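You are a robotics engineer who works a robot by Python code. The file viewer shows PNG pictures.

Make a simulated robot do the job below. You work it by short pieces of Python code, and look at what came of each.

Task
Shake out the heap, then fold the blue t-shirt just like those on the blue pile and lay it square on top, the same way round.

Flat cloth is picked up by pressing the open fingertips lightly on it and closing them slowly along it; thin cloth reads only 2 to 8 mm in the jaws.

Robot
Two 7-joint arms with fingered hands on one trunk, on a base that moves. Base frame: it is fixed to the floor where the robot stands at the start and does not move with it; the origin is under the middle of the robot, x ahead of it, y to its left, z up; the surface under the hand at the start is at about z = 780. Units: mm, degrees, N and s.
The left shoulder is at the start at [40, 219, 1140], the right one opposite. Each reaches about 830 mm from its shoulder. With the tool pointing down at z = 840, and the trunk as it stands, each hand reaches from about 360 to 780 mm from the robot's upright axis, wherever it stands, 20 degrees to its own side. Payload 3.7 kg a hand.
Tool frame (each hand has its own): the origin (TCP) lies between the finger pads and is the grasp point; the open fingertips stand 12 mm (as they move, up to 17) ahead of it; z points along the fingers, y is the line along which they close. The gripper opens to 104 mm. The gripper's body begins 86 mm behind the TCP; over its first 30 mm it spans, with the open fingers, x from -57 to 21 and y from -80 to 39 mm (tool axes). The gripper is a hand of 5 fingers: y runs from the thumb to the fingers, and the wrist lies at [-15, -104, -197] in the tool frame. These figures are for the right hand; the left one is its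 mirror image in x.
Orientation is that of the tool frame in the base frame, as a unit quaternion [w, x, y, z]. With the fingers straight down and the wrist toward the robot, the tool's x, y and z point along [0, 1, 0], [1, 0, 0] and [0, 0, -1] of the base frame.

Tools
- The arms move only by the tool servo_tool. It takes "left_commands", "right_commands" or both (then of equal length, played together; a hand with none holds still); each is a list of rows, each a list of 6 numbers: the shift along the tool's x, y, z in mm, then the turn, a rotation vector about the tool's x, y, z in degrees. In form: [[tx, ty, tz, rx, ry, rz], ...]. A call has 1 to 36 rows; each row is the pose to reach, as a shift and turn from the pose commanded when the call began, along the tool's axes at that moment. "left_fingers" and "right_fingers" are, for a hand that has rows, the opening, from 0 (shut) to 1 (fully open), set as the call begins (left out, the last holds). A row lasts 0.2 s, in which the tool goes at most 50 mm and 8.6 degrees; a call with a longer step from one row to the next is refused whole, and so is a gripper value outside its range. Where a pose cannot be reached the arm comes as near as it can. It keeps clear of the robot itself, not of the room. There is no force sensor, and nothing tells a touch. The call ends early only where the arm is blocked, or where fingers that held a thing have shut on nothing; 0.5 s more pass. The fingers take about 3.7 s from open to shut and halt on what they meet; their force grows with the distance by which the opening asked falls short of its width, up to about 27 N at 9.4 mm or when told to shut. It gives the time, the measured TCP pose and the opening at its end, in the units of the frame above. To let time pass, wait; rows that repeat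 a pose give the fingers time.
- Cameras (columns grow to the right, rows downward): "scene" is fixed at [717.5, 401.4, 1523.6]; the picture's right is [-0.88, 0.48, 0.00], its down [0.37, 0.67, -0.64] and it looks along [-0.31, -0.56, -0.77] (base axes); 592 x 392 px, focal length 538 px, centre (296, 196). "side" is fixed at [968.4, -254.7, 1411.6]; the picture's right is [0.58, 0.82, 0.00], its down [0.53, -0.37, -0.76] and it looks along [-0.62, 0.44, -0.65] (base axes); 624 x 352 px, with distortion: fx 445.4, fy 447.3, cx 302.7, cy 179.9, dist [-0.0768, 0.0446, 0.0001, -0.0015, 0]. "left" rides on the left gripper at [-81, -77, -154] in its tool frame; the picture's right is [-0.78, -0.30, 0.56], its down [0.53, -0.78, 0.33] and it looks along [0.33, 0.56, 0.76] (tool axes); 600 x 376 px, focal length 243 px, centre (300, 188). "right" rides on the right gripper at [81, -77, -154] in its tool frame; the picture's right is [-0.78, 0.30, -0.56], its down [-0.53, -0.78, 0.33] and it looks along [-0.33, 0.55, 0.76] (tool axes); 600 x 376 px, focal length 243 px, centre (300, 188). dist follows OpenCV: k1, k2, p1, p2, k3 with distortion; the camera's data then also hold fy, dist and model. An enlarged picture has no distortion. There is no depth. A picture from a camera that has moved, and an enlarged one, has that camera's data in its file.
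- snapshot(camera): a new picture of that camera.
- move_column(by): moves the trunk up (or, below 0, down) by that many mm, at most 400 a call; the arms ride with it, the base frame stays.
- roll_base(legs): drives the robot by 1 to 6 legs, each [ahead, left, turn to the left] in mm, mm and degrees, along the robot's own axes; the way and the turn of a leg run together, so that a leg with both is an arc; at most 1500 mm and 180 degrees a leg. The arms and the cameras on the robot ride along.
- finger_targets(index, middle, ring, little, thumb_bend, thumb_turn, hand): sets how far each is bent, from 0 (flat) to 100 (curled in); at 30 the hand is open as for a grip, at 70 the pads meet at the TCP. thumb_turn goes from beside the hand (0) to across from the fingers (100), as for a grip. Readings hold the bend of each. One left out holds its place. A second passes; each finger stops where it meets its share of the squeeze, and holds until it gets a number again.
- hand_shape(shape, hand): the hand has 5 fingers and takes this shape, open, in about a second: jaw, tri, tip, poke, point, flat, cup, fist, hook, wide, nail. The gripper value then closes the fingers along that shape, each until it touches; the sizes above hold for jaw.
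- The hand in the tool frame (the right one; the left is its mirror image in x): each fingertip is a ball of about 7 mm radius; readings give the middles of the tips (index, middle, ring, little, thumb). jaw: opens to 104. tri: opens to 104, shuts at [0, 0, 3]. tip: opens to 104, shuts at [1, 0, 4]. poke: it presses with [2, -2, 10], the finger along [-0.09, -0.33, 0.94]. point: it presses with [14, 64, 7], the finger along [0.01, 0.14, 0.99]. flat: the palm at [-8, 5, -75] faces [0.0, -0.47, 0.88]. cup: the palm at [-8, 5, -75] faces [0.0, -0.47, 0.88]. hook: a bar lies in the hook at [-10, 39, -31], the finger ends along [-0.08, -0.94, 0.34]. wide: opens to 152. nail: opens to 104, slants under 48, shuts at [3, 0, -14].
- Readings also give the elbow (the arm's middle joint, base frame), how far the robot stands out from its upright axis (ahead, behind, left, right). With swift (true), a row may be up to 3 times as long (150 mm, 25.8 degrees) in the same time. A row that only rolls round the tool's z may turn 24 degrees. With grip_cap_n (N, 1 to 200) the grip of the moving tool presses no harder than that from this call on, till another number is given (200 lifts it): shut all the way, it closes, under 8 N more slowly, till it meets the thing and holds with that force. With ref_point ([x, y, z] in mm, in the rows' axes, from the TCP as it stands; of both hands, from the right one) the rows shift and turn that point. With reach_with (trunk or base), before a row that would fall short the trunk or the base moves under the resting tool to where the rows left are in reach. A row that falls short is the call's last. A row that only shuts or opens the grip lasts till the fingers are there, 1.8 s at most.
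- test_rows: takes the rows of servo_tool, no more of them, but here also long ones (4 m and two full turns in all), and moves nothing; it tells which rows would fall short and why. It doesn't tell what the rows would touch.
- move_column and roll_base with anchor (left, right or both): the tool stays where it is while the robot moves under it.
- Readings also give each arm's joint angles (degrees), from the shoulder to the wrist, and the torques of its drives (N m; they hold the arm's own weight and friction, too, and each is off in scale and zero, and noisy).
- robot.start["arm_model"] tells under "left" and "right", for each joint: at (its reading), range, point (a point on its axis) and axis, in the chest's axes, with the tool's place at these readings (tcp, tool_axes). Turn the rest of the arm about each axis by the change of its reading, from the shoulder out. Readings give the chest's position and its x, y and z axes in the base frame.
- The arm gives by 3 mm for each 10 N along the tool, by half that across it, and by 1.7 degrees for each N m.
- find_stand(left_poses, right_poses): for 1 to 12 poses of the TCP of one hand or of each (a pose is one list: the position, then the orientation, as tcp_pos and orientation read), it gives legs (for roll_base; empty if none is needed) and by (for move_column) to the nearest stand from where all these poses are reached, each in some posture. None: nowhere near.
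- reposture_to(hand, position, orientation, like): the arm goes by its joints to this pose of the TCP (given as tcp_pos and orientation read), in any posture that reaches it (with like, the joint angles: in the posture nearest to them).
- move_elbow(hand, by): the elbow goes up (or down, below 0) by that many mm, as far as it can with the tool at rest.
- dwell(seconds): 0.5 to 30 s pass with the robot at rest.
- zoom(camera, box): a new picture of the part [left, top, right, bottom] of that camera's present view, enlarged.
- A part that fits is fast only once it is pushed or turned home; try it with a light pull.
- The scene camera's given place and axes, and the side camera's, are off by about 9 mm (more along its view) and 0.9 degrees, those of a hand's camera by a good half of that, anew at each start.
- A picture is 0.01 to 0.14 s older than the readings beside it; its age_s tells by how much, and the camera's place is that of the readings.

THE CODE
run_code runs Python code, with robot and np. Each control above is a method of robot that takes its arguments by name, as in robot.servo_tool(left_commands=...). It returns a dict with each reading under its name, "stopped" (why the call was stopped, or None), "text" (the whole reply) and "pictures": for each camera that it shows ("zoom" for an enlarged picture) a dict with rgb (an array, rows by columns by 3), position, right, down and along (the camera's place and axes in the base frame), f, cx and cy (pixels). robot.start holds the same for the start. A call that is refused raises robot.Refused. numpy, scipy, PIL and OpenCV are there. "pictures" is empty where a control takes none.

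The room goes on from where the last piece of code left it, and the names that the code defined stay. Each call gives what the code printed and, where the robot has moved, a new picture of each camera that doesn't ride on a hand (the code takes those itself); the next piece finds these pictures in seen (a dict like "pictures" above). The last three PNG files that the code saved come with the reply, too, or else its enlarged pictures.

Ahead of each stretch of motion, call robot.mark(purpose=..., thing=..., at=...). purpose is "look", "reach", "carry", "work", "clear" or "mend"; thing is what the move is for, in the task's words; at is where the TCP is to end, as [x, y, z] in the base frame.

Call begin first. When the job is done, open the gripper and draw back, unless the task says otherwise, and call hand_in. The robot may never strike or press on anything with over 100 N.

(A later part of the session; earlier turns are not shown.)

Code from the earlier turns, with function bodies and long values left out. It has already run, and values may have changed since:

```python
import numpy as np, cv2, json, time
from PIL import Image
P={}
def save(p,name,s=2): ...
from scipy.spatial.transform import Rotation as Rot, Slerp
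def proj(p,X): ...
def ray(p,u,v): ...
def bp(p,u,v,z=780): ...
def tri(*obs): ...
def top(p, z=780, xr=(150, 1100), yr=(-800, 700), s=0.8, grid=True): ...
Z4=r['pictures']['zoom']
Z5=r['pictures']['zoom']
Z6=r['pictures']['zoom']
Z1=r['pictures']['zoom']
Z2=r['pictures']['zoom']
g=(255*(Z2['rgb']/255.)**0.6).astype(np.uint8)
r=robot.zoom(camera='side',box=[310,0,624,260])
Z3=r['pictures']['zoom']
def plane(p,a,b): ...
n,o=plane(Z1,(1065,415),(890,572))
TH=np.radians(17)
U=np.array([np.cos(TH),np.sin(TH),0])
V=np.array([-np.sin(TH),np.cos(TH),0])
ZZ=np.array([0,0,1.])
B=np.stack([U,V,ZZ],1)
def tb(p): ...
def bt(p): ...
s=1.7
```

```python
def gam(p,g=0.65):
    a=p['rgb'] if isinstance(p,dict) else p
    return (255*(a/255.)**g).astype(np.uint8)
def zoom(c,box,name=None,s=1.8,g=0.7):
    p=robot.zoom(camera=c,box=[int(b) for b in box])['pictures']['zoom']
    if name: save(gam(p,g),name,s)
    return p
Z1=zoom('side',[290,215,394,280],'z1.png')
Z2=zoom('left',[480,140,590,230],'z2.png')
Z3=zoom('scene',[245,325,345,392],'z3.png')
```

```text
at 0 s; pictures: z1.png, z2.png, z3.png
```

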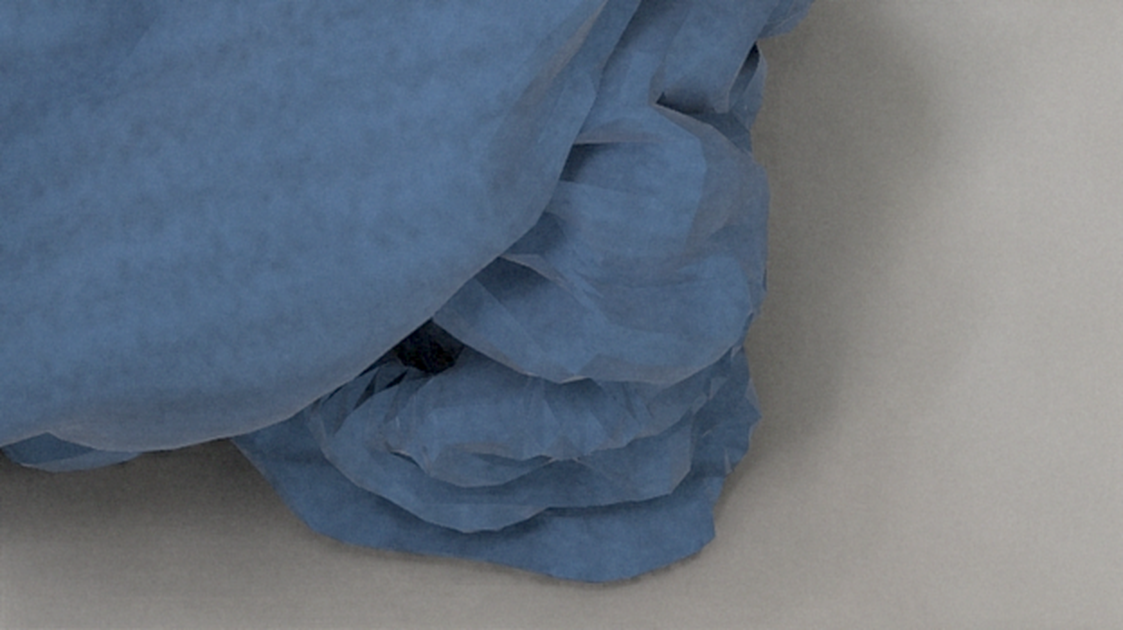

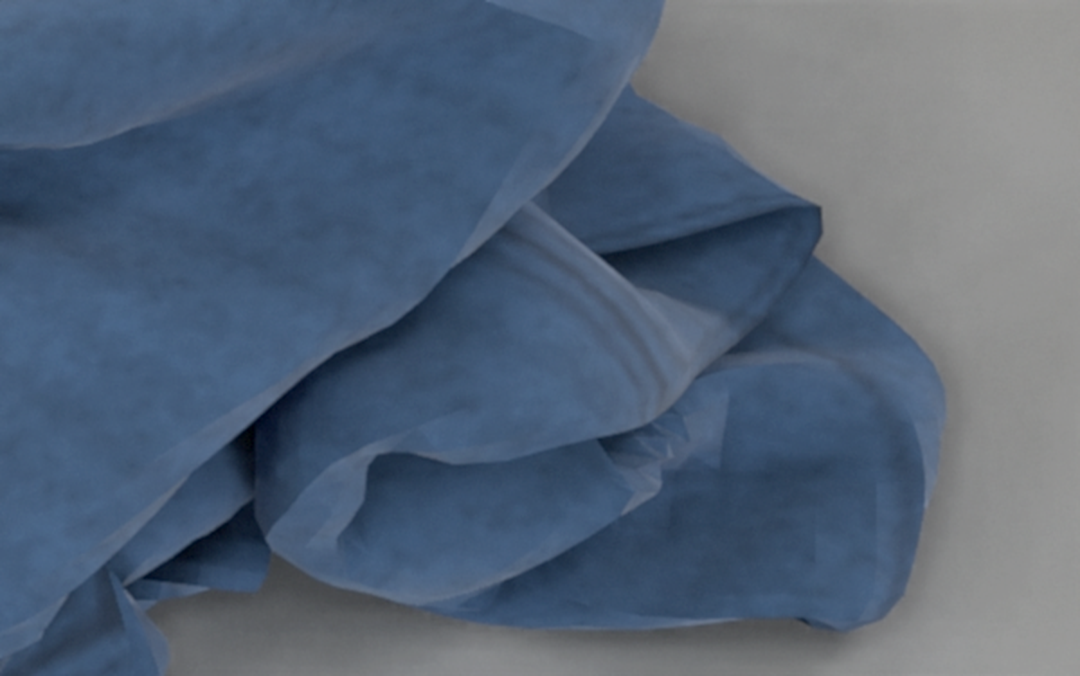

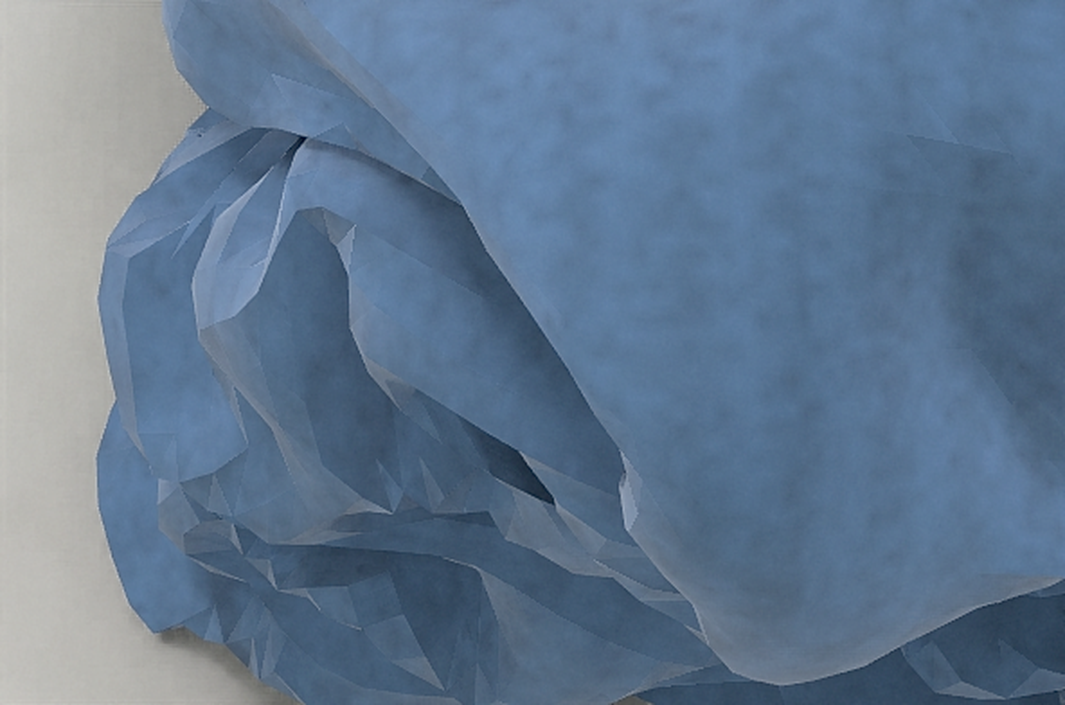

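```python
Za=zoom('side',[236,195,300,255],'z1.png')
Zb=zoom('scene',[315,250,385,305],'z3.png')
save(gam(Z2,0.7),'z2.png',1.8)

def q2R(q): return Rot.from_quat([q[1],q[2],q[3],q[0]]).as_matrix()
def R2q(R):
    q=Rot.from_matrix(R).as_quat(); return [float(q[3]),float(q[0]),float(q[1]),float(q[2])]
R0=np.array([[0,1,0],[1,0,0],[0,0,-1.]]).T
def Rz(a): return Rot.from_euler('z',a,degrees=True).as_matrix()
def Ry(a): return Rot.from_euler('y',a,degrees=True).as_matrix()
def Rx(a): return Rot.from_euler('x',a,degrees=True).as_matrix()
def ori(yaw=0,pitch=0,roll=0):
    # table frame. pitch>0: fingers tilt ahead (away from wrist); roll about tool z
    return Rz(yaw)@Ry(-pitch)@R0@Rz(roll)
ST=dict(robot.start); CMD={}
def meas(h): return bt(ST[h+'_tcp_pos']), B.T@q2R(ST[h+'_orientation'])
def upd(r,sync=False):
    for k,v in r.items():
        if k not in('pictures',): ST[k]=v
    for h in('left','right'):
        p,R=meas(h)
        if sync or h not in CMD or np.linalg.norm(CMD[h][0]-p)>12: CMD[h]=(p,R)
upd(robot.start,True)
def status():
    for h in('left','right'):
        p,R=meas(h); print(h,p.round(1),'cmd',CMD[h][0].round(1),'z',R[:,2].round(2),'y',R[:,1].round(2),'w',ST[h+'_width'],'j',np.round(ST[h+'_joint angles']).tolist(),'elb',bt(ST[h+'_elbow']).round())
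    x,y,hd=ST['robot x, y, heading']; print('t',ST['time'],'base',bt([x,y,0])[:2].round(),round(hd-17,1),'chest',bt(ST['chest position']).round(),'stopped',ST['stopped'])
def rows_of(h,poses,start=None):
    p0,Ra=start or CMD[h]; out=[]
    for p,R in poses:
        out.append([float(x) for x in np.r_[Ra.T@(np.asarray(p,float)-p0),Rot.from_matrix(Ra.T@R).as_rotvec(degrees=True)]])
    return out
def dense(start,wps,blend=40):
    # polyline through waypoints with rounded corners -> dense samples
    pts=[start]+[(np.asarray(p,float),R) for p,R in wps]
    ps=[];qs=[];
    for (a,Ra),(b,Rb) in zip(pts[:-1],pts[1:]):
        rv=Rot.from_matrix(Ra.T@Rb).as_rotvec()
        n=max(2,int(max(np.linalg.norm(b-a),np.degrees(np.linalg.norm(rv))*5.5)/2))
        for t in np.arange(n)/n:
            ps.append(a+(b-a)*t); qs.append(Rot.from_matrix(Ra@Rot.from_rotvec(rv*t).as_matrix()).as_quat())
    ps.append(pts[-1][0]);qs.append(Rot.from_matrix(pts[-1][1]).as_quat())
    ps=np.array(ps);qs=np.array(qs)
    for i in range(1,len(qs)):
        if qs[i]@qs[i-1]<0: qs[i]=-qs[i]
    k=int(blend/2)
    if k>0 and len(pts)>2:
        A=np.c_[ps,qs];O=A.copy();N=len(A)
        for i in range(N):
            w=min(k,i,N-1-i); O[i]=A[i-w:i+w+1].mean(0)
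        ps=O[:,:3];qs=O[:,3:]/np.linalg.norm(O[:,3:],axis=1)[:,None]
    rr=Rot.from_quat(qs)
    ds=np.maximum(np.linalg.norm(np.diff(ps,axis=0),axis=1),np.degrees((rr[:-1].inv()*rr[1:]).magnitude())*5.8)
    return ps,qs,np.r_[0,np.cumsum(ds+1e-9)]
def prof(n,ease=2):
    w=np.ones(n)
    for i in range(min(ease,n//2)):
        w[i]=min(w[i],(i+1)/(ease+1)); w[-1-i]=min(w[-1-i],(i+1)/(ease+1))
    return np.cumsum(w)/w.sum()
def plan(left=None,right=None,step=42,blend=40,ease=2,n=None):
    D={h:dense(CMD[h],w,blend) for h,w in(('left',left),('right',right)) if w is not None}
    L=max(d[2][-1] for d in D.values())
    if n is None:
        n=1
        while np.max(np.diff(np.r_[0,prof(n,ease)]))*L>step: n+=1
    f=prof(n,ease); out={}
    for h,(ps,qs,s) in D.items():
        si=f*s[-1]
        pp=np.stack([np.interp(si,s,ps[:,i]) for i in range(3)],1); qq=np.stack([np.interp(si,s,qs[:,i]) for i in range(4)],1)
        out[h]=[(p,Rot.from_quat(q).as_matrix()) for p,q in zip(pp,qq)]
    return out
def test(pl):
    n=len(next(iter(pl.values()))); idx=list(range(n)) if n<=36 else sorted(set(np.linspace(0,n-1,36).astype(int)))
    r=robot.test_rows(**{h+'_commands':rows_of(h,[v[i] for i in idx]) for h,v in pl.items()})
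    print(n,'rows:',r['text'][:700]); return r
def run(pl,lf=None,rf=None,**kw):
    n=len(next(iter(pl.values()))); nch=int(np.ceil(n/36)); sz=int(np.ceil(n/nch))
    for i in range(0,n,sz):
        a={h+'_commands':rows_of(h,v[i:i+sz]) for h,v in pl.items()}
        if lf is not None and 'left' in pl: a['left_fingers']=float(lf)
        if rf is not None and 'right' in pl: a['right_fingers']=float(rf)
        r=robot.servo_tool(**a,**kw)
        for h,v in pl.items(): CMD[h]=v[i:i+sz][-1]
        upd(r,bool(r['stopped']))
        if r['stopped']: print('STOPPED',r['stopped']); break
    return r
def move(left=None,right=None,lf=None,rf=None,step=42,blend=40,ease=2,n=None,**kw):
    return run(plan(left,right,step,blend,ease,n),lf,rf,**kw)
def grip(lf=None,rf=None,n=1,**kw):
    pl={}
    if lf is not None: pl['left']=[CMD['left']]*n
    if rf is not None: pl['right']=[CMD['right']]*n
    return run(pl,lf,rf,**kw)
def mark(purpose,thing,at): robot.mark(purpose=purpose,thing=thing,at=[float(x) for x in tb(at).round()])
def snap(c): return robot.snapshot(camera=c)['pictures'][c]
status()
```

```text
left [ 483.9  100.5 1069. ] cmd [ 483.9  100.5 1069. ] z [-0. -0. -1.] y [ 0.96 -0.3  -0.  ] w 103.8 j [87.0, 61.0, -58.0, 126.0, 73.0, -97.0, 58.0] elb [ 341.  407. 1141.]
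right [ 495.4 -342.8 1077.6] cmd [ 495.4 -342.8 1077.6] z [-0.01  0.01 -1.  ] y [ 0.96 -0.29 -0.01] w 103.8 j [85.0, 36.0, -57.0, 93.0, -122.0, 96.0, -135.0] elb [ 176. -466. 1129.]
t 0.0 base [-4.  3.] -17.0 chest [   2.   -0. 1140.] stopped None
at 0 s; pictures: z1.png, z3.png, z2.png
```

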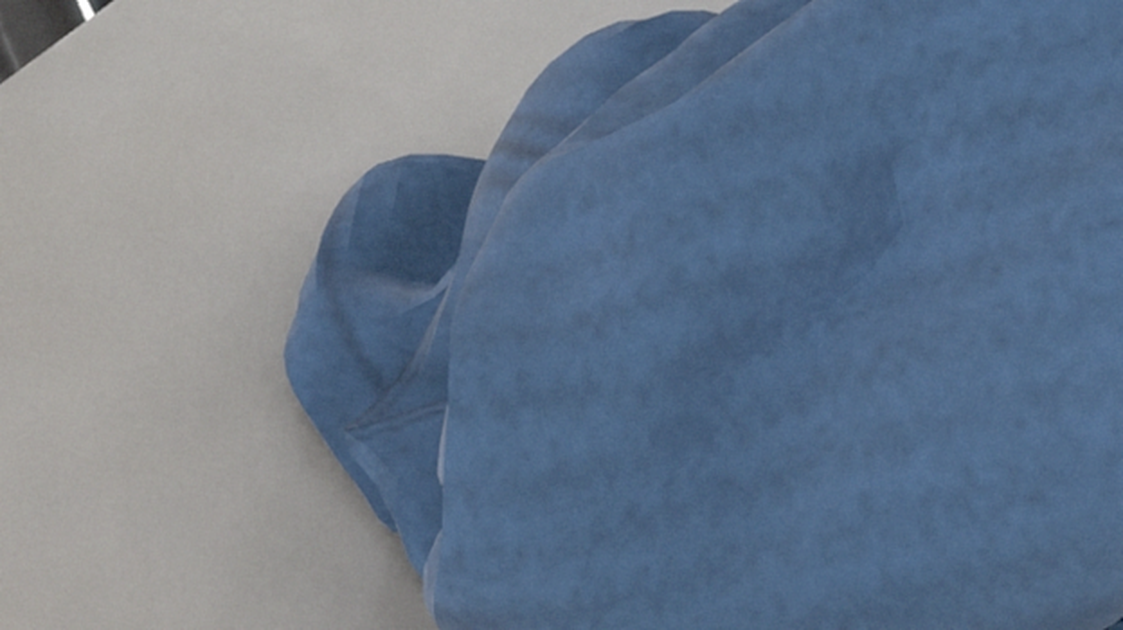

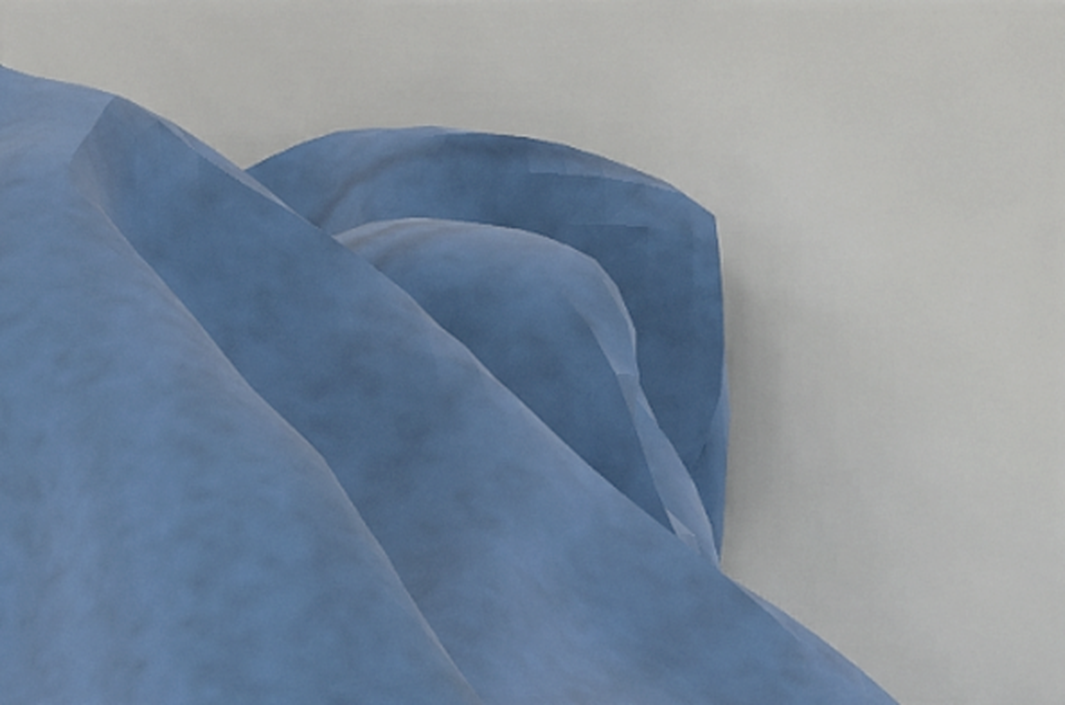

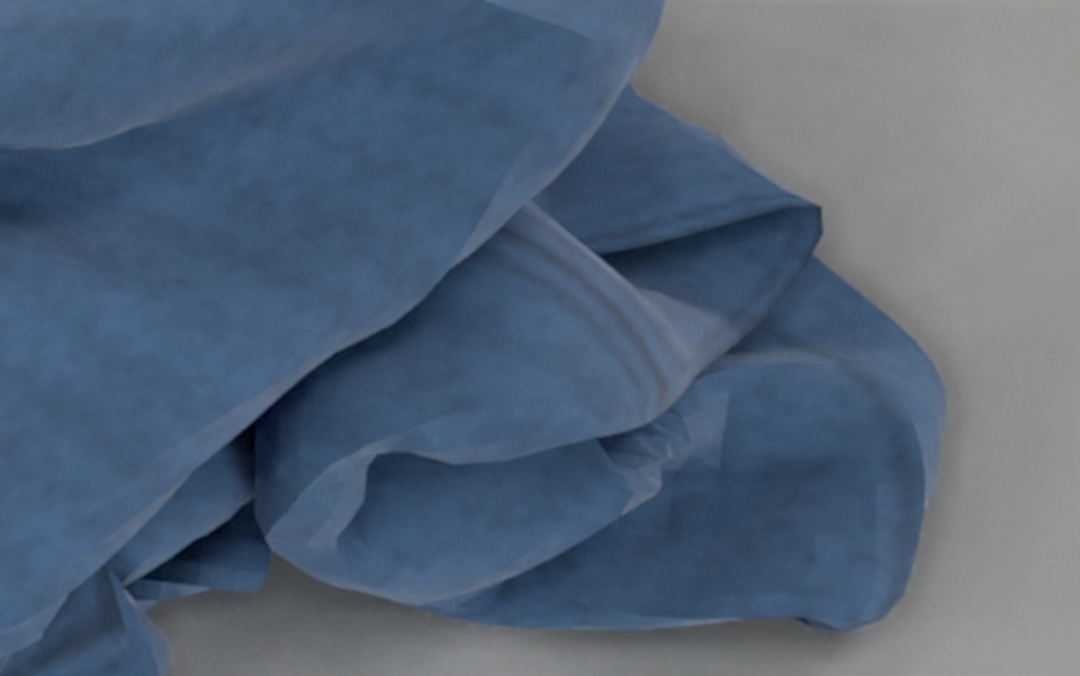

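```python
s=1.8
def T(*obs,s=1.8):
    X,e=tri(*[(p,u/s,v/s) for p,u,v in obs]); print(bt(X).round(1),e); return bt(X)
T((Z2,820,210),(Za,348,430))
T((Z2,660,410),(Zb,420,222))
T((Z2,850,630),(Zb,715,215))
T((Z2,272,540),(Zb,718,560))
T((Z2,940,400),(Za,288,355))
T((Z2,590,270),(Za,520,150))
for h in ('right',):
  for pit,roll in [(60,0),(75,0),(90,0),(90,-60),(90,60),(90,90),(90,-90)]:
    for z in (1550,1680):
        R=Rz(-17)@ori(20,pit,roll)
        r=robot.test_rows(right_commands=rows_of(h,[(np.array([480,-200,z]),R)]))
        print(pit,roll,z,r['text'][:260].replace('\n',' | '))
```

```text
[ 426.2 -148.4  800.3] [array([-12. ,   0.7]), array([-8. , -1.1])]
[ 418.7 -103.5  795.1] [array([-15.5,  15.3]), array([-18.4, -19.6])]
[379.1 -89.7 772.4] [array([-27.5,  24.7]), array([-31.2, -31.1])]
[440.9 -42.5 815.4] [array([-16.4,  19.9]), array([-29.1, -24.7])]
[ 396.3 -133.8  787.7] [array([-12.2,   0.1]), array([-7.4, -1.2])]
[ 435.8 -106.9  842. ] [array([-1.4,  0.1]), array([-1.,  0.])]
60 0 1550 every row is in reach | right fingertips at the last pose, as now bent (base frame): [[544.0, -36.0, 1600.0], [551.0, -52.0, 1600.0], [553.0, -69.0, 1602.0], [542.0, -89.0, 1610.0], [490.0, -62.0, 1499.0]]
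60 0 1680 right hand would fall short: row 1 (row 1: joint 7 at its end (1 is at the shoulder); short by 13.0 mm and 1.0 degrees; the last pose is in reach with the trunk moved by 50.0 mm; with reach_with the robot looks for a place from which the rows are in reach) | rig
75 0 1550 every row is in reach | right fingertips at the last pose, as now bent (base frame): [[531.0, -41.0, 1607.0], [538.0, -56.0, 1607.0], [540.0, -74.0, 1608.0], [527.0, -94.0, 1611.0], [504.0, -57.0, 1494.0]]
75 0 1680 every row is in reach | right fingertips at the last pose, as now bent (base frame): [[531.0, -41.0, 1737.0], [538.0, -57.0, 1737.0], [540.0, -74.0, 1738.0], [527.0, -94.0, 1741.0], [503.0, -57.0, 1624.0]]
90 0 1550 right hand would fall short: row 1 (row 1: joint 5 at its end (1 is at the shoulder); short by 28.0 mm and 5.0 degrees; another posture of the arm reaches the last pose; with reach_with the robot looks for a place from which the rows are in reach) | right finger
90 0 1680 every row is in reach | right fingertips at the last pose, as now bent (base frame): [[517.0, -46.0, 1739.0], [523.0, -62.0, 1740.0], [526.0, -79.0, 1740.0], [513.0, -100.0, 1738.0], [518.0, -52.0, 1622.0]]
90 -60 1550 every row is in reach | right fingertips at the last pose, as now bent (base frame): [[501.0, -1.0, 1575.0], [504.0, -8.0, 1590.0], [503.0, -18.0, 1605.0], [489.0, -33.0, 1617.0], [535.0, -100.0, 1522.0]]
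90 -60 1680 right hand would fall short: row 1 (row 1: joint 7 at its end (1 is at the shoulder); short by 205.0 mm and 38.0 degrees; another posture of the arm reaches the last pose; with reach_with the robot looks for a place from which the rows are in reach) | right fing
90 60 1550 every row is in reach | right fingertips at the last pose, as now bent (base frame): [[535.0, -96.0, 1585.0], [539.0, -104.0, 1571.0], [538.0, -114.0, 1556.0], [522.0, -125.0, 1542.0], [500.0, -4.0, 1522.0]]
90 60 1680 every row is in reach | right fingertips at the last pose, as now bent (base frame): [[535.0, -96.0, 1715.0], [539.0, -104.0, 1701.0], [538.0, -114.0, 1686.0], [522.0, -126.0, 1672.0], [500.0, -4.0, 1652.0]]
90 90 1550 every row is in reach | right fingertips at the last pose, as now bent (base frame): [[539.0, -106.0, 1557.0], [540.0, -106.0, 1540.0], [536.0, -108.0, 1523.0], [518.0, -112.0, 1508.0], [498.0, 4.0, 1551.0]]
90 90 1680 right hand would fall short: row 1 (row 1: the arm is stretched; short by 7.0 mm and 1.0 degrees; the last pose is in reach with the trunk moved by 50.0 mm; with reach_with the robot looks for a place from which the rows are in reach) | right fingertips at the l
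90 -90 1550 right hand would fall short: row 1 (row 1: joint 7 at its end (1 is at the shoulder); short by 201.0 mm and 54.0 degrees; another posture of the arm reaches the last pose; with reach_with the robot looks for a place from which the rows are in reach) | right fing
90 -90 1680 right hand would fall short: row 1 (row 1: joint 7 at its end (1 is at the shoulder); short by 316.0 mm and 67.0 degrees; the last pose is in reach with the trunk moved by 50.0 mm; with reach_with the robot looks for a place from which the rows are in reach) | r
at 0 s; pictures: scene, side
```

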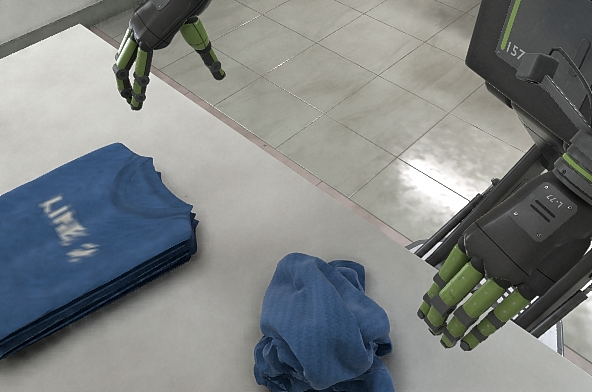

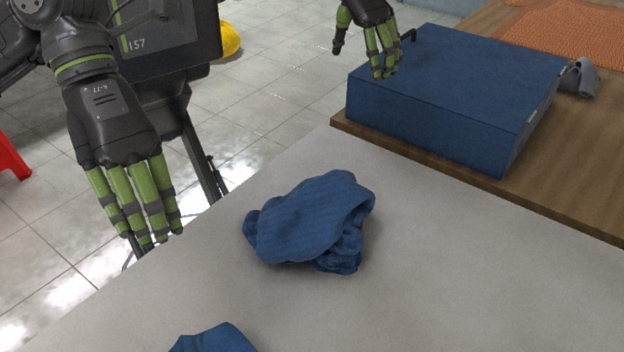

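```python
mark('reach','blue t-shirt',[426,-140,810])
r=robot.roll_base(legs=[[0,0,17]]); upd(r,True); status()
pl=plan(right=[([426,-145,925],ori(10,0))]); test(pl)
run(pl,rf=0.5); status()
Pr=snap('right'); save(gam(Pr,0.8),'z1.png',2)
```

```text
left [ 432.   240.3 1068.8] cmd [ 432.   240.3 1068.8] z [-0.   -0.01 -1.  ] y [ 1. -0. -0.] w 103.8 j [86.0, 61.0, -58.0, 126.0, 73.0, -97.0, 58.0] elb [ 205.  490. 1141.]
right [ 574.2 -179.6 1077.9] cmd [ 574.2 -179.6 1077.9] z [-0.01  0.   -1.  ] y [ 1.    0.01 -0.01] w 103.8 j [85.0, 36.0, -57.0, 93.0, -122.0, 96.0, -135.0] elb [ 307. -392. 1129.]
t 1.2 base [-4. -1.] 0.0 chest [2.000e+00 1.000e+00 1.139e+03] stopped None
8 rows: every row is in reach
right fingertips at the last pose, as now bent (base frame): [[498.0, 16.0, 923.0], [507.0, 1.0, 922.0], [514.0, -14.0, 926.0], [520.0, -28.0, 945.0], [397.0, -43.0, 924.0]]
left [ 432.2  239.4 1068.9] cmd [ 432.   240.3 1068.8] z [-0. -0. -1.] y [ 1. -0. -0.] w 103.8 j [86.0, 61.0, -58.0, 125.0, 73.0, -97.0, 58.0] elb [ 205.  490. 1141.]
right [ 425.4 -146.1  925.7] cmd [ 426. -145.  925.] z [ 0. -0. -1.] y [0.98 0.17 0.  ] w 51.2 j [63.0, 50.0, -63.0, 132.0, -133.0, 89.0, -118.0] elb [ 240. -451. 1051.]
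t 3.8 base [-4. -1.] 0.0 chest [   2.    0. 1139.] stopped None
at 4 s; pictures: scene, side, z1.png
```

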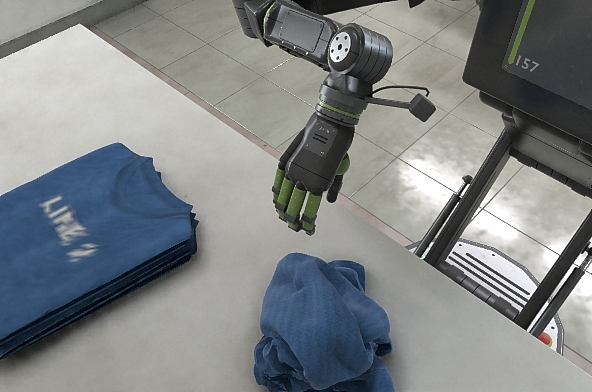

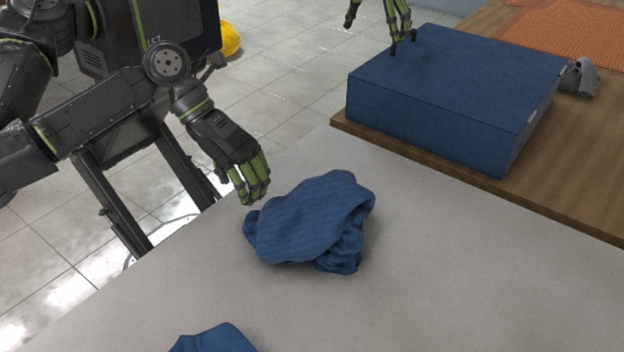

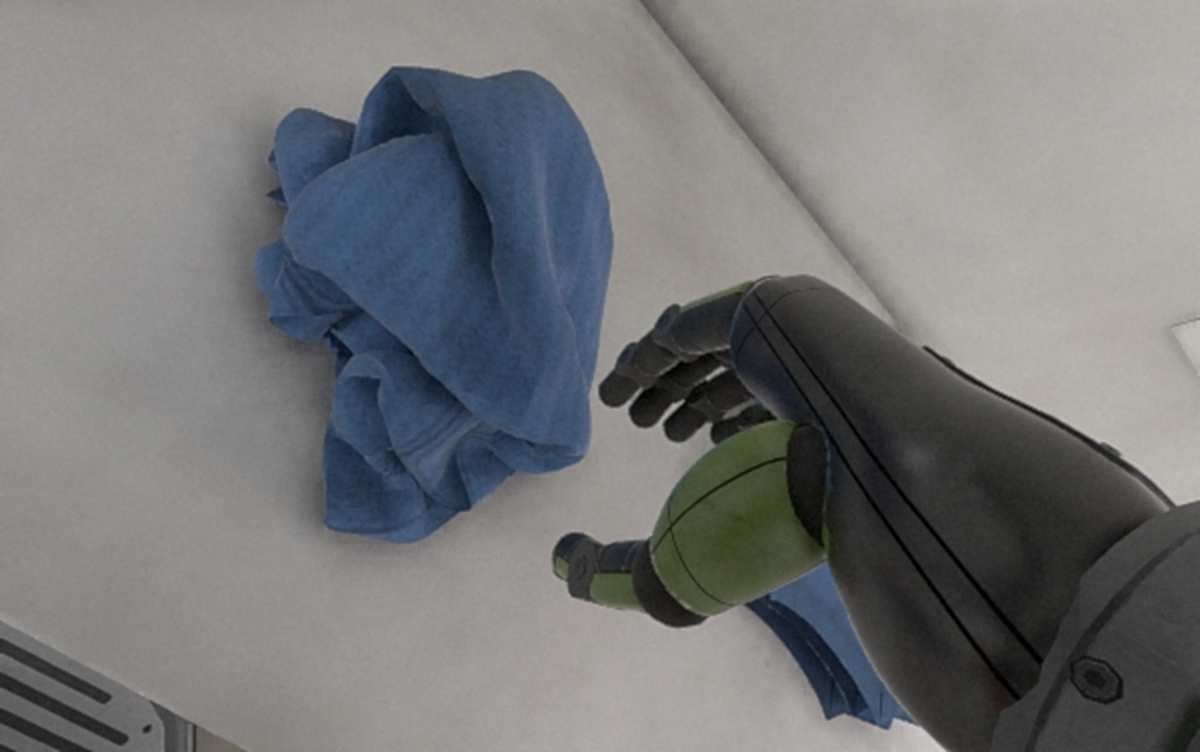

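```python
Zr=zoom('right',[150,160,310,285],'z1.png')
def tips(h):
    p=np.array(ST[h+'_tcp_pos']);R=q2R(ST[h+'_orientation']); return p+np.array(ST[h+'_fingertips'])@R.T
def overlay(p,name,s=1.8,g=0.7,pts=None):
    im=cv2.resize(gam(p,g),None,fx=s,fy=s,interpolation=cv2.INTER_CUBIC)
    L=[tips('left'),tips('right')] if pts is None else [np.array([tb(x) for x in pts])]
    for t in L:
        for uv in proj(p,t):
            if np.all(np.isfinite(uv)) and np.abs(uv).max()<5000: cv2.circle(im,(int(uv[0]*s),int(uv[1]*s)),3,(255,0,0),-1)
    Image.fromarray(im).save(name)
Zs=zoom('scene',[260,165,360,245]); overlay(Zs,'z2.png')
Zd=zoom('side',[205,150,305,215]); overlay(Zd,'z3.png')
print(proj(Zs,tips('right'))*1.8,proj(Zd,tips('right'))*1.8)
```

```text
[[530.59342034 476.30183542]
 [441.5927459  427.66413272]
 [356.46801479 374.60744452]
 [269.72404995 293.43396143]
 [716.2828688  190.14934887]] [[605.98151621 381.19735611]
 [552.88049843 437.97156191]
 [501.63078741 484.27514477]
 [456.99039117 487.03326064]
 [262.15833413 275.19609873]]
at 4 s; pictures: z1.png, z2.png, z3.png
```

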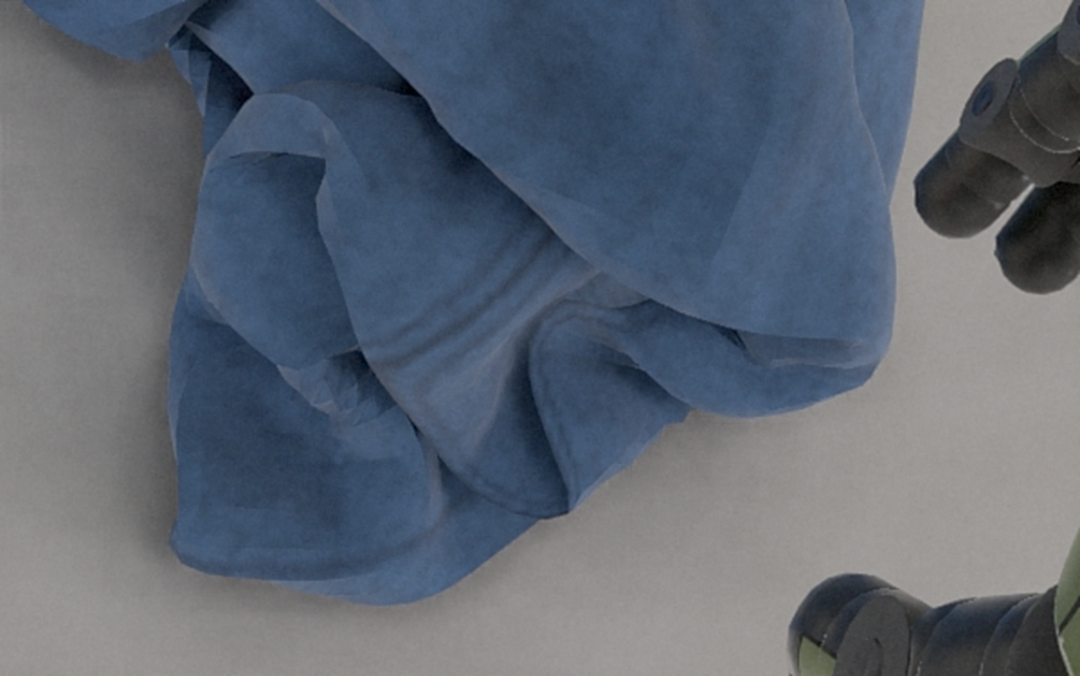

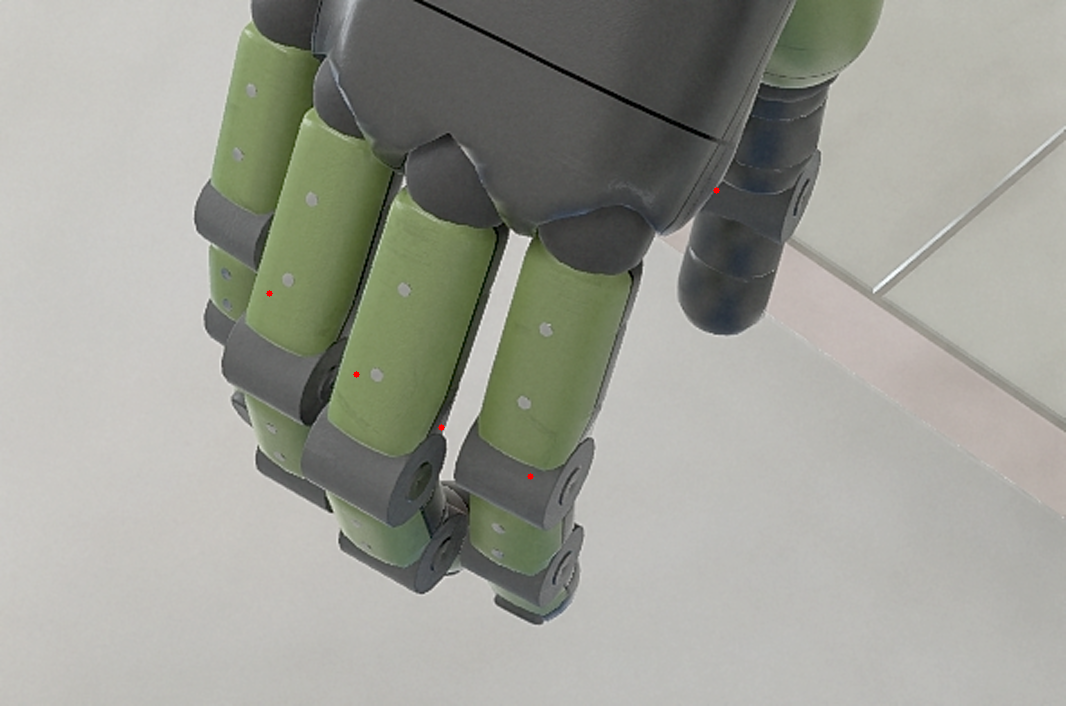

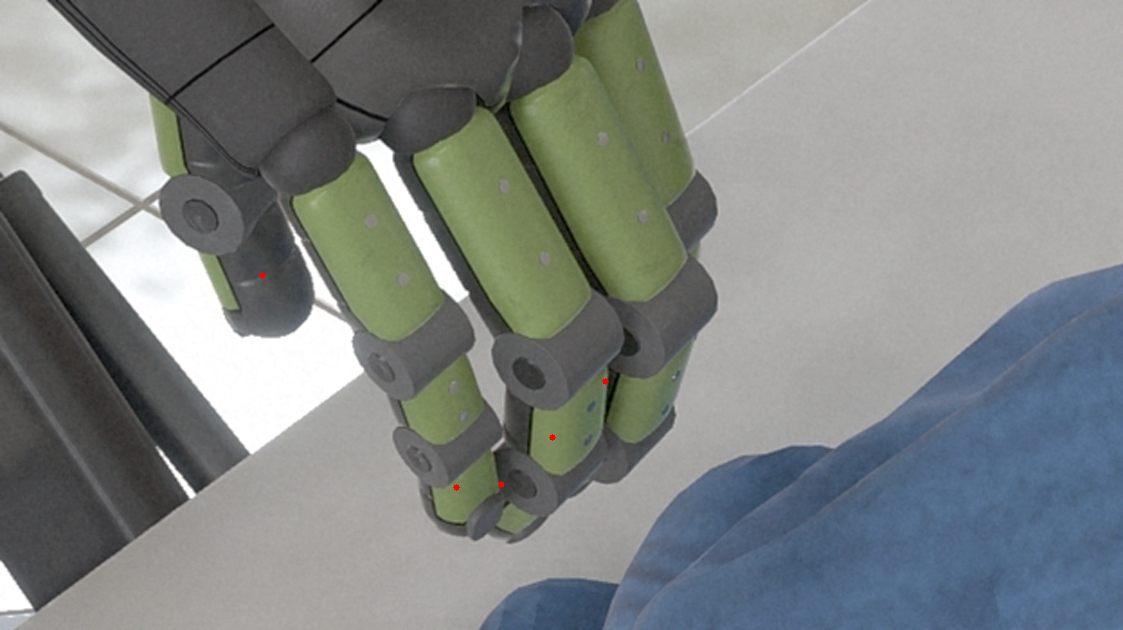

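```python
def tag(p,c,S=None):
    S=S or ST
    p['cam']=c; p['Rt']=q2R(S[c+'_orientation']) if c in('left','right') else np.eye(3)
    p['raw']={k:np.array(p[k]) for k in('position','right','down','along')}
    return p
CAL={c:np.zeros(6) for c in('scene','side','left','right')}
def cor(p,cal=None):
    c=(cal or CAL)[p['cam']]; Rt=p['Rt']; dR=Rot.from_rotvec(Rt@c[3:],degrees=True).as_matrix()
    q=dict(p); q['position']=p['raw']['position']+Rt@c[:3]
    for k in('right','down','along'): q[k]=dR@p['raw'][k]
    return q
for c in P: tag(P[c],c,robot.start)
tag(Z2,'left',robot.start);tag(Za,'side');tag(Zb,'scene');tag(Zr,'right');tag(Pr,'right');tag(Zs,'scene');tag(Zd,'side')
def snap(c): return cor(tag(robot.snapshot(camera=c)['pictures'][c],c))
def zoom(c,box,name=None,s=1.8,g=0.7):
    p=cor(tag(robot.zoom(camera=c,box=[int(b) for b in box])['pictures']['zoom'],c))
    if name: save(gam(p,g),name,s)
    return p
Zp=zoom('scene',[100,130,230,270],'z1.png')
Zq=zoom('side',[150,290,290,352],'z2.png')
Pl=snap('left'); save(gam(Pl,0.8),'z3.png',2)
for h,p in(('right',Zr),('right',Pr),('left',Pl)): print(h,(proj(p,tips(h))*(1.8 if p is Zr else 2)).round().tolist())
```

```text
right [[936.0, 199.0], [1019.0, 252.0], [1105.0, 294.0], [1229.0, 308.0], [834.0, 629.0]]
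right [[606.0, 394.0], [637.0, 413.0], [669.0, 429.0], [715.0, 434.0], [569.0, 552.0]]
left [[575.0, 349.0], [547.0, 367.0], [514.0, 383.0], [463.0, 392.0], [655.0, 632.0]]
at 4 s; pictures: z1.png, z2.png, z3.png
```

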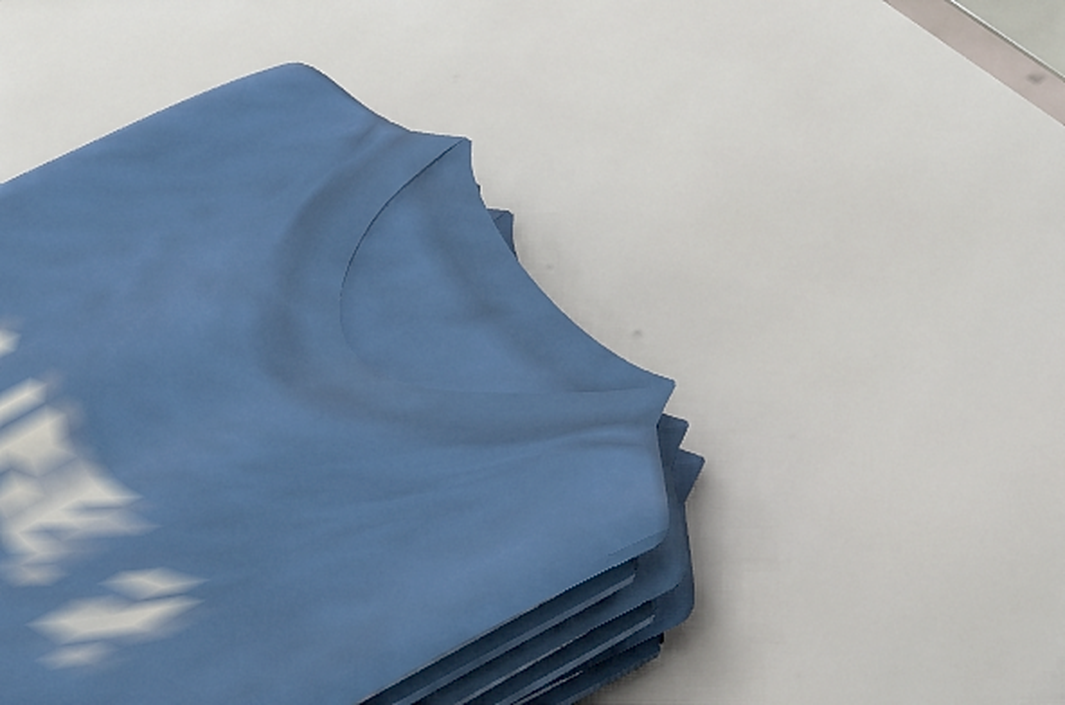

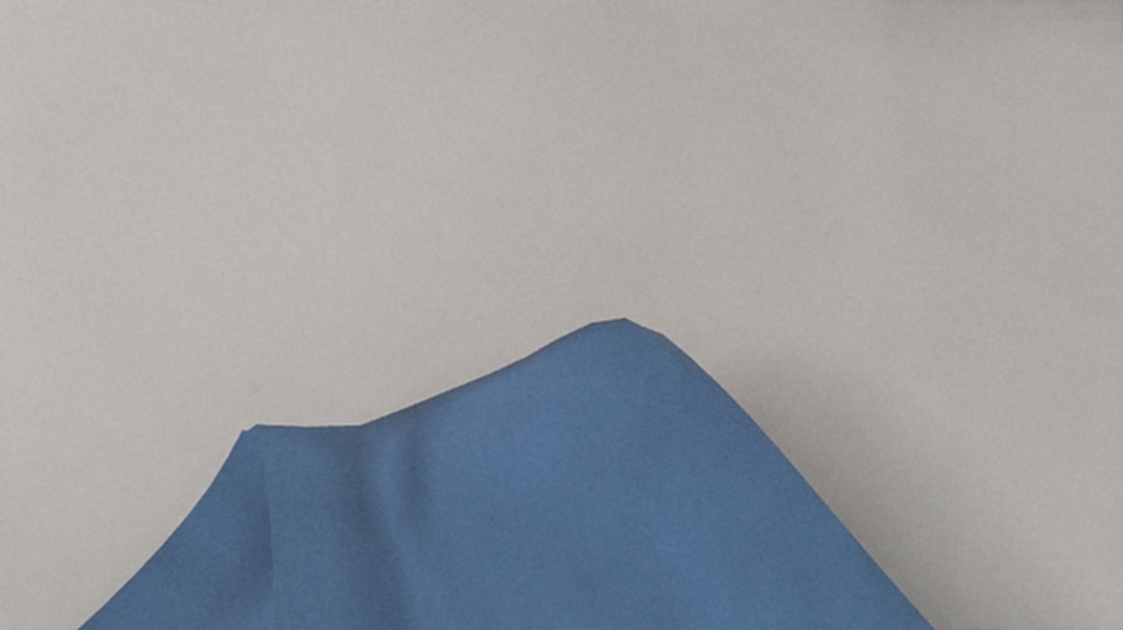

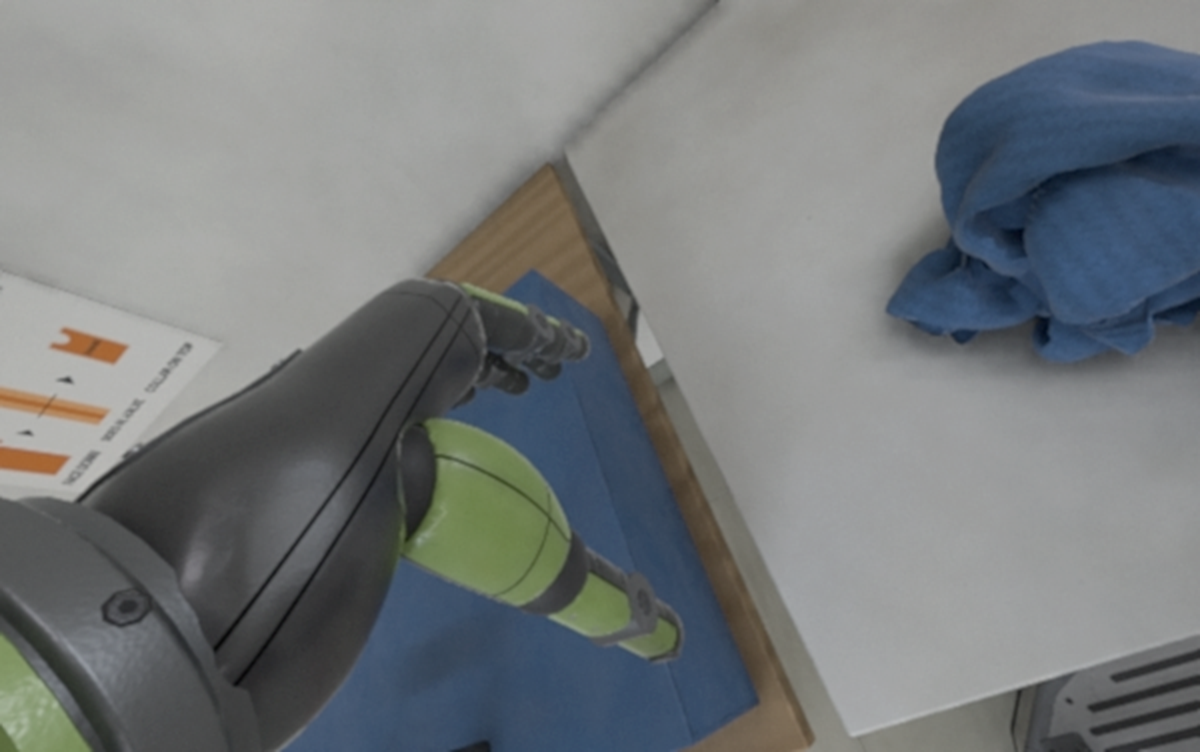

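```python
Zpo=zoom('left',[0,125,130,260]); im=Image.fromarray(gam(Zpo,0.9)).rotate(-125,expand=True,resample=Image.BICUBIC); im=im.resize((im.width*2,im.height*2),Image.LANCZOS); im.save('z1.png')
from scipy.optimize import least_squares
KN=[] # (pic,u,v,X)
t=tips('right')
KN+=[(Zs,724/1.8,289/1.8,t[4]),(Zd,268/1.8,293/1.8,t[4]),(Zs,535/1.8,578/1.8,t[0]),(Zr,958/1.8,195/1.8,t[0]),(Zr,1040/1.8,250/1.8,t[1]),(Pr,573/2,552/2,t[4])]
t=tips('left'); KN+=[(Pl,574/2,346/2,t[0]),(Pl,547/2,367/2,t[1]),(Pl,659/2,636/2,t[4])]
def o(p,u,v,s=1.8): return (p,u/s,v/s)
TIE=[([o(Z2,820,210),o(Za,348,430),o(Zr,570,510)],False),
 ([o(Z2,850,630),o(Zb,715,215),o(Zr,178,550)],False),
 ([o(Zp,637,333),o(Zq,253,387),o(P['right'],490,563,2)],True),
 ([o(Zp,675,381),o(Zq,245,431),o(P['right'],441,522,2)],False),
 ([o(P['left'],668,366,2),o(Pl,806,219,2),o(P['side'],631/1.8*314/624*624/624+0,0,1)][:2],True),
 ([o(Pl,851,737,2),o(P['side'],330,125,1)],True),
]
def calib():
    names=list(CAL); X0=[tri(*[(cor(p),u,v) for p,u,v in ob])[0] for ob,_ in TIE]
    def f(x,show=False):
        cal={n:x[6*i:6*i+6] for i,n in enumerate(names)}; zt=x[24]; res=[(zt-780)/4]
        for n in names:
            k=1 if n in('scene','side') else 0.55
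            res+=list(cal[n][:3]/(6*k))+list(cal[n][3:]/(0.6*k))
        for p,u,v,X in KN:
            q=cor(p,cal); d=np.linalg.norm(X-q['position']); e=(proj(q,X)-[u,v])*d/q['f']; res+=list(e/(1.0 if p['cam'] in('left','right') else 2.5))
            if show: print('k',p['cam'],e.round(1))
        for j,(ob,on) in enumerate(TIE):
            X=x[25+3*j:28+3*j]; es=[]
            for p,u,v in ob:
                q=cor(p,cal); d=np.linalg.norm(X-q['position']); e=(proj(q,X)-[u,v])*d/q['f']; res+=list(e/2.); es.append(e.round(1).tolist())
            if on: res.append((X[2]-zt)/0.5)
            if show: print(j,bt(X).round(1),es)
        return np.array(res)
    r=least_squares(f,np.r_[np.concatenate([CAL[n] for n in names]),780,np.concatenate(X0)],loss='soft_l1')
    f(r.x,True)
    for i,n in enumerate(names): CAL[n]=r.x[6*i:6*i+6]; print(n,CAL[n].round(2))
    print('table',r.x[24])
calib()
```

```text
k scene [-0.3 -1.6]
k side [ 6.  -0.3]
k scene [-0.1 -1.1]
k right [-1.  -0.2]
k right [-0.6 -0.3]
k right [0.6 0.6]
k left [-0.1  0.9]
k left [-0.4 -0.5]
k left [ 0.5 -1.3]
0 [ 421.2 -144.3  799. ] [[-0.2, 0.7], [1.2, -0.4], [1.7, 2.0]]
1 [376.6 -87.3 790.5] [[0.6, 2.5], [-1.5, -0.1], [0.9, -1.6]]
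2 [ 478.7 -405.6  789.2] [[5.6, 0.2], [-49.2, 45.6], [-9.7, -2.9]]
3 [ 499.7 -361.8  816.4] [[-0.5, 1.2], [2.2, -0.9], [3.7, 3.0]]
4 [681.2  75.  789.1] [[-2.6, 3.1], [1.9, -1.6]]
5 [297.9 272.6 789.1] [[-0.6, -0.6], [-1.7, -0.9]]
scene [ -2.33 -14.21  -1.04  -0.1    0.56   0.02]
side [6.75 2.47 1.06 1.   0.1  1.8 ]
left [1.43 0.63 1.89 0.29 0.42 0.75]
right [-0.19  0.7   4.93 -0.02 -0.02 -0.09]
table 789.1123202304664
at 4 s; pictures: z1.png
```

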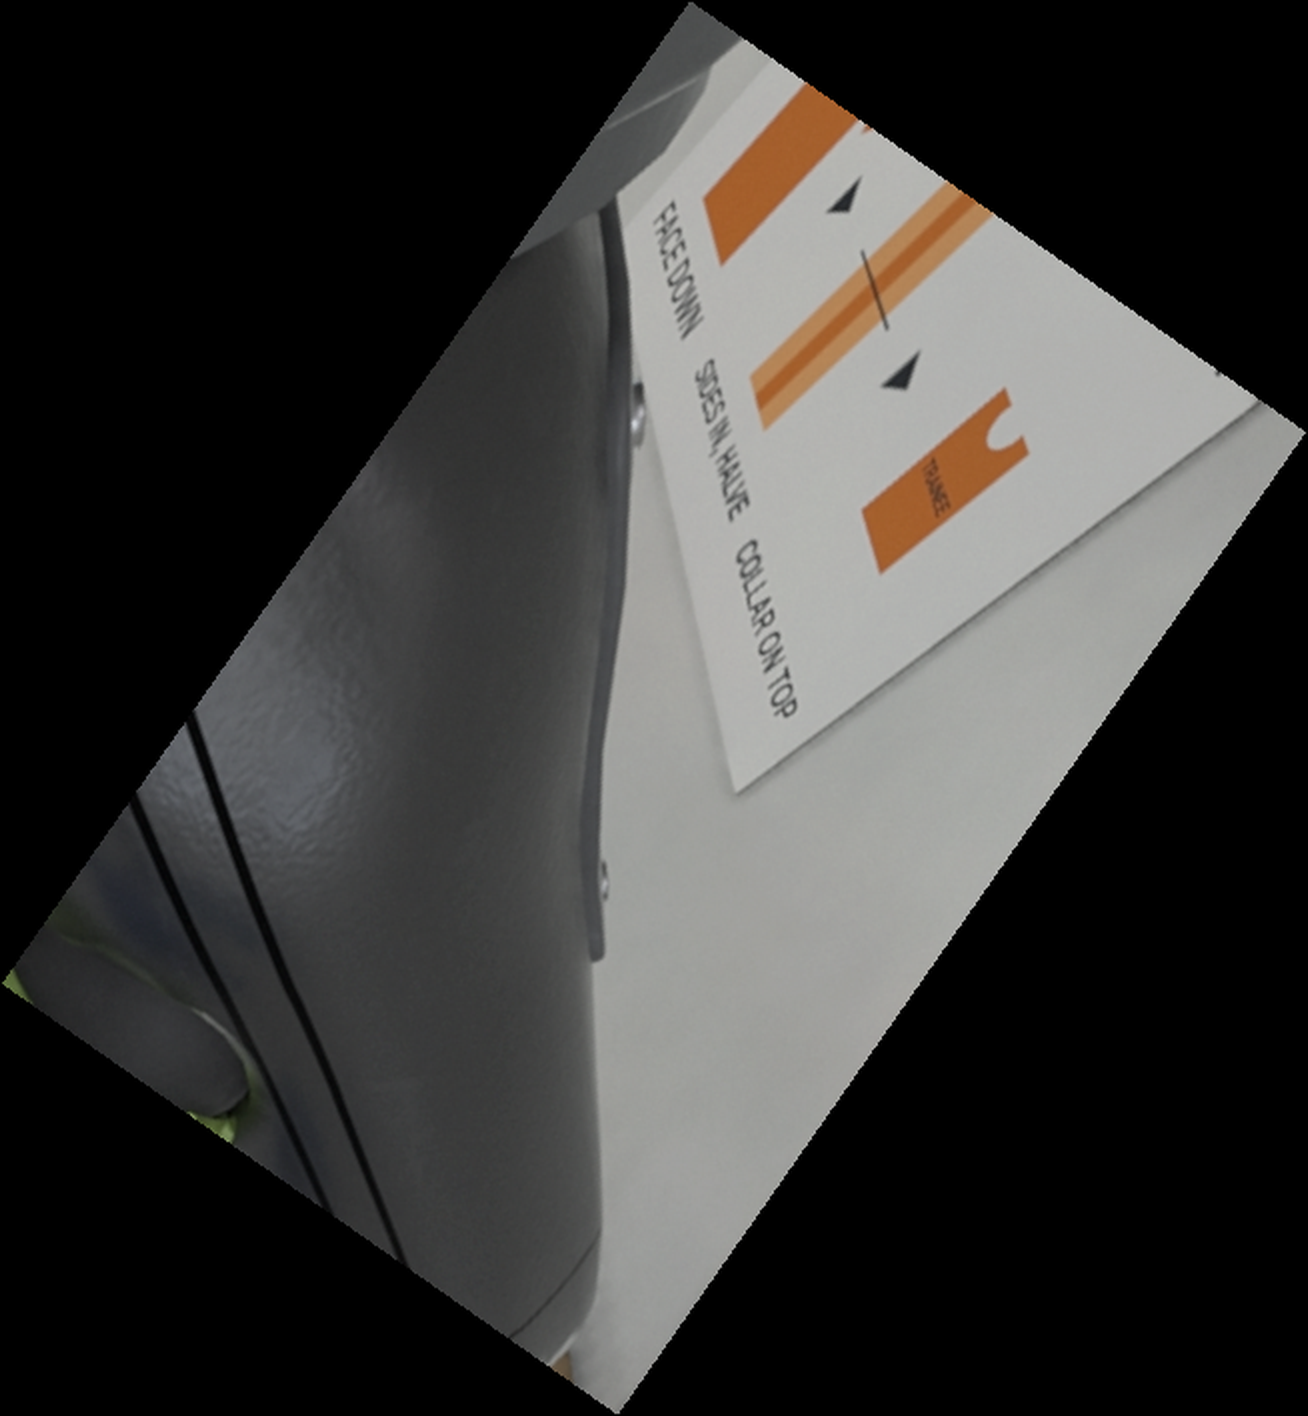

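```python
Zs3=zoom('side',[310,0,624,260])
TIE[2]=([o(Zp,637,333),o(P['right'],490,563,2)],True)
TIE[4]=([o(P['left'],668,366,2),o(Pl,806,219,2),o(Zs3,631,568)],True)
TIE.append(([o(Pl,812,745,2),o(Zs3,399,291)],False))
TIE.append(([o(Pl,758,705,2),o(Zs3,436,291)],False))
TIE.append(([o(Pl,535,270,2),o(Zs3,808,435)],False))
calib()
```

```text
k scene [-0.3 -0.8]
k side [0.6 1.4]
k scene [ 0.3 -0.6]
k right [-1.2 -0.2]
k right [-0.8 -0.3]
k right [0.4 0.8]
k left [-0.1  0.3]
k left [-0.5 -1.1]
k left [ 0.4 -0.4]
0 [ 421.9 -142.7  800.6] [[-0.7, 0.4], [-1.5, -0.3], [0.5, 0.2]]
1 [376.9 -88.1 790.2] [[0.7, 1.3], [-1.2, 0.1], [0.4, -1.5]]
2 [ 478.1 -419.8  783.2] [[0.4, -0.2], [0.2, -0.4]]
3 [ 500.5 -360.9  823.8] [[0.6, 0.5], [1.9, -0.3], [3.5, 1.0]]
4 [682.6  79.1 783.3] [[-3.9, 2.9], [0.2, -0.7], [-2.0, 4.9]]
5 [294.3 273.7 783.2] [[-1.1, -0.7], [-16.2, -0.4]]
6 [297.1 297.9 793.4] [[0.5, 0.2], [0.9, -0.0]]
7 [328.5 323.7 793.3] [[0.4, 0.2], [0.6, -0.1]]
8 [745.3 275.3 837.6] [[78.4, 0.5], [1.6, -1.9]]
scene [-2.43 -7.17  0.4  -0.64  0.32 -0.11]
side [ 0.8  -0.43 -0.81  0.71  0.18  0.57]
left [0.86 3.69 1.91 0.9  0.44 0.14]
right [ 0.31  0.77  5.7  -0.1  -0.32 -0.09]
table 783.2026836465947
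at 4 s; pictures: 047_zoom.png
```

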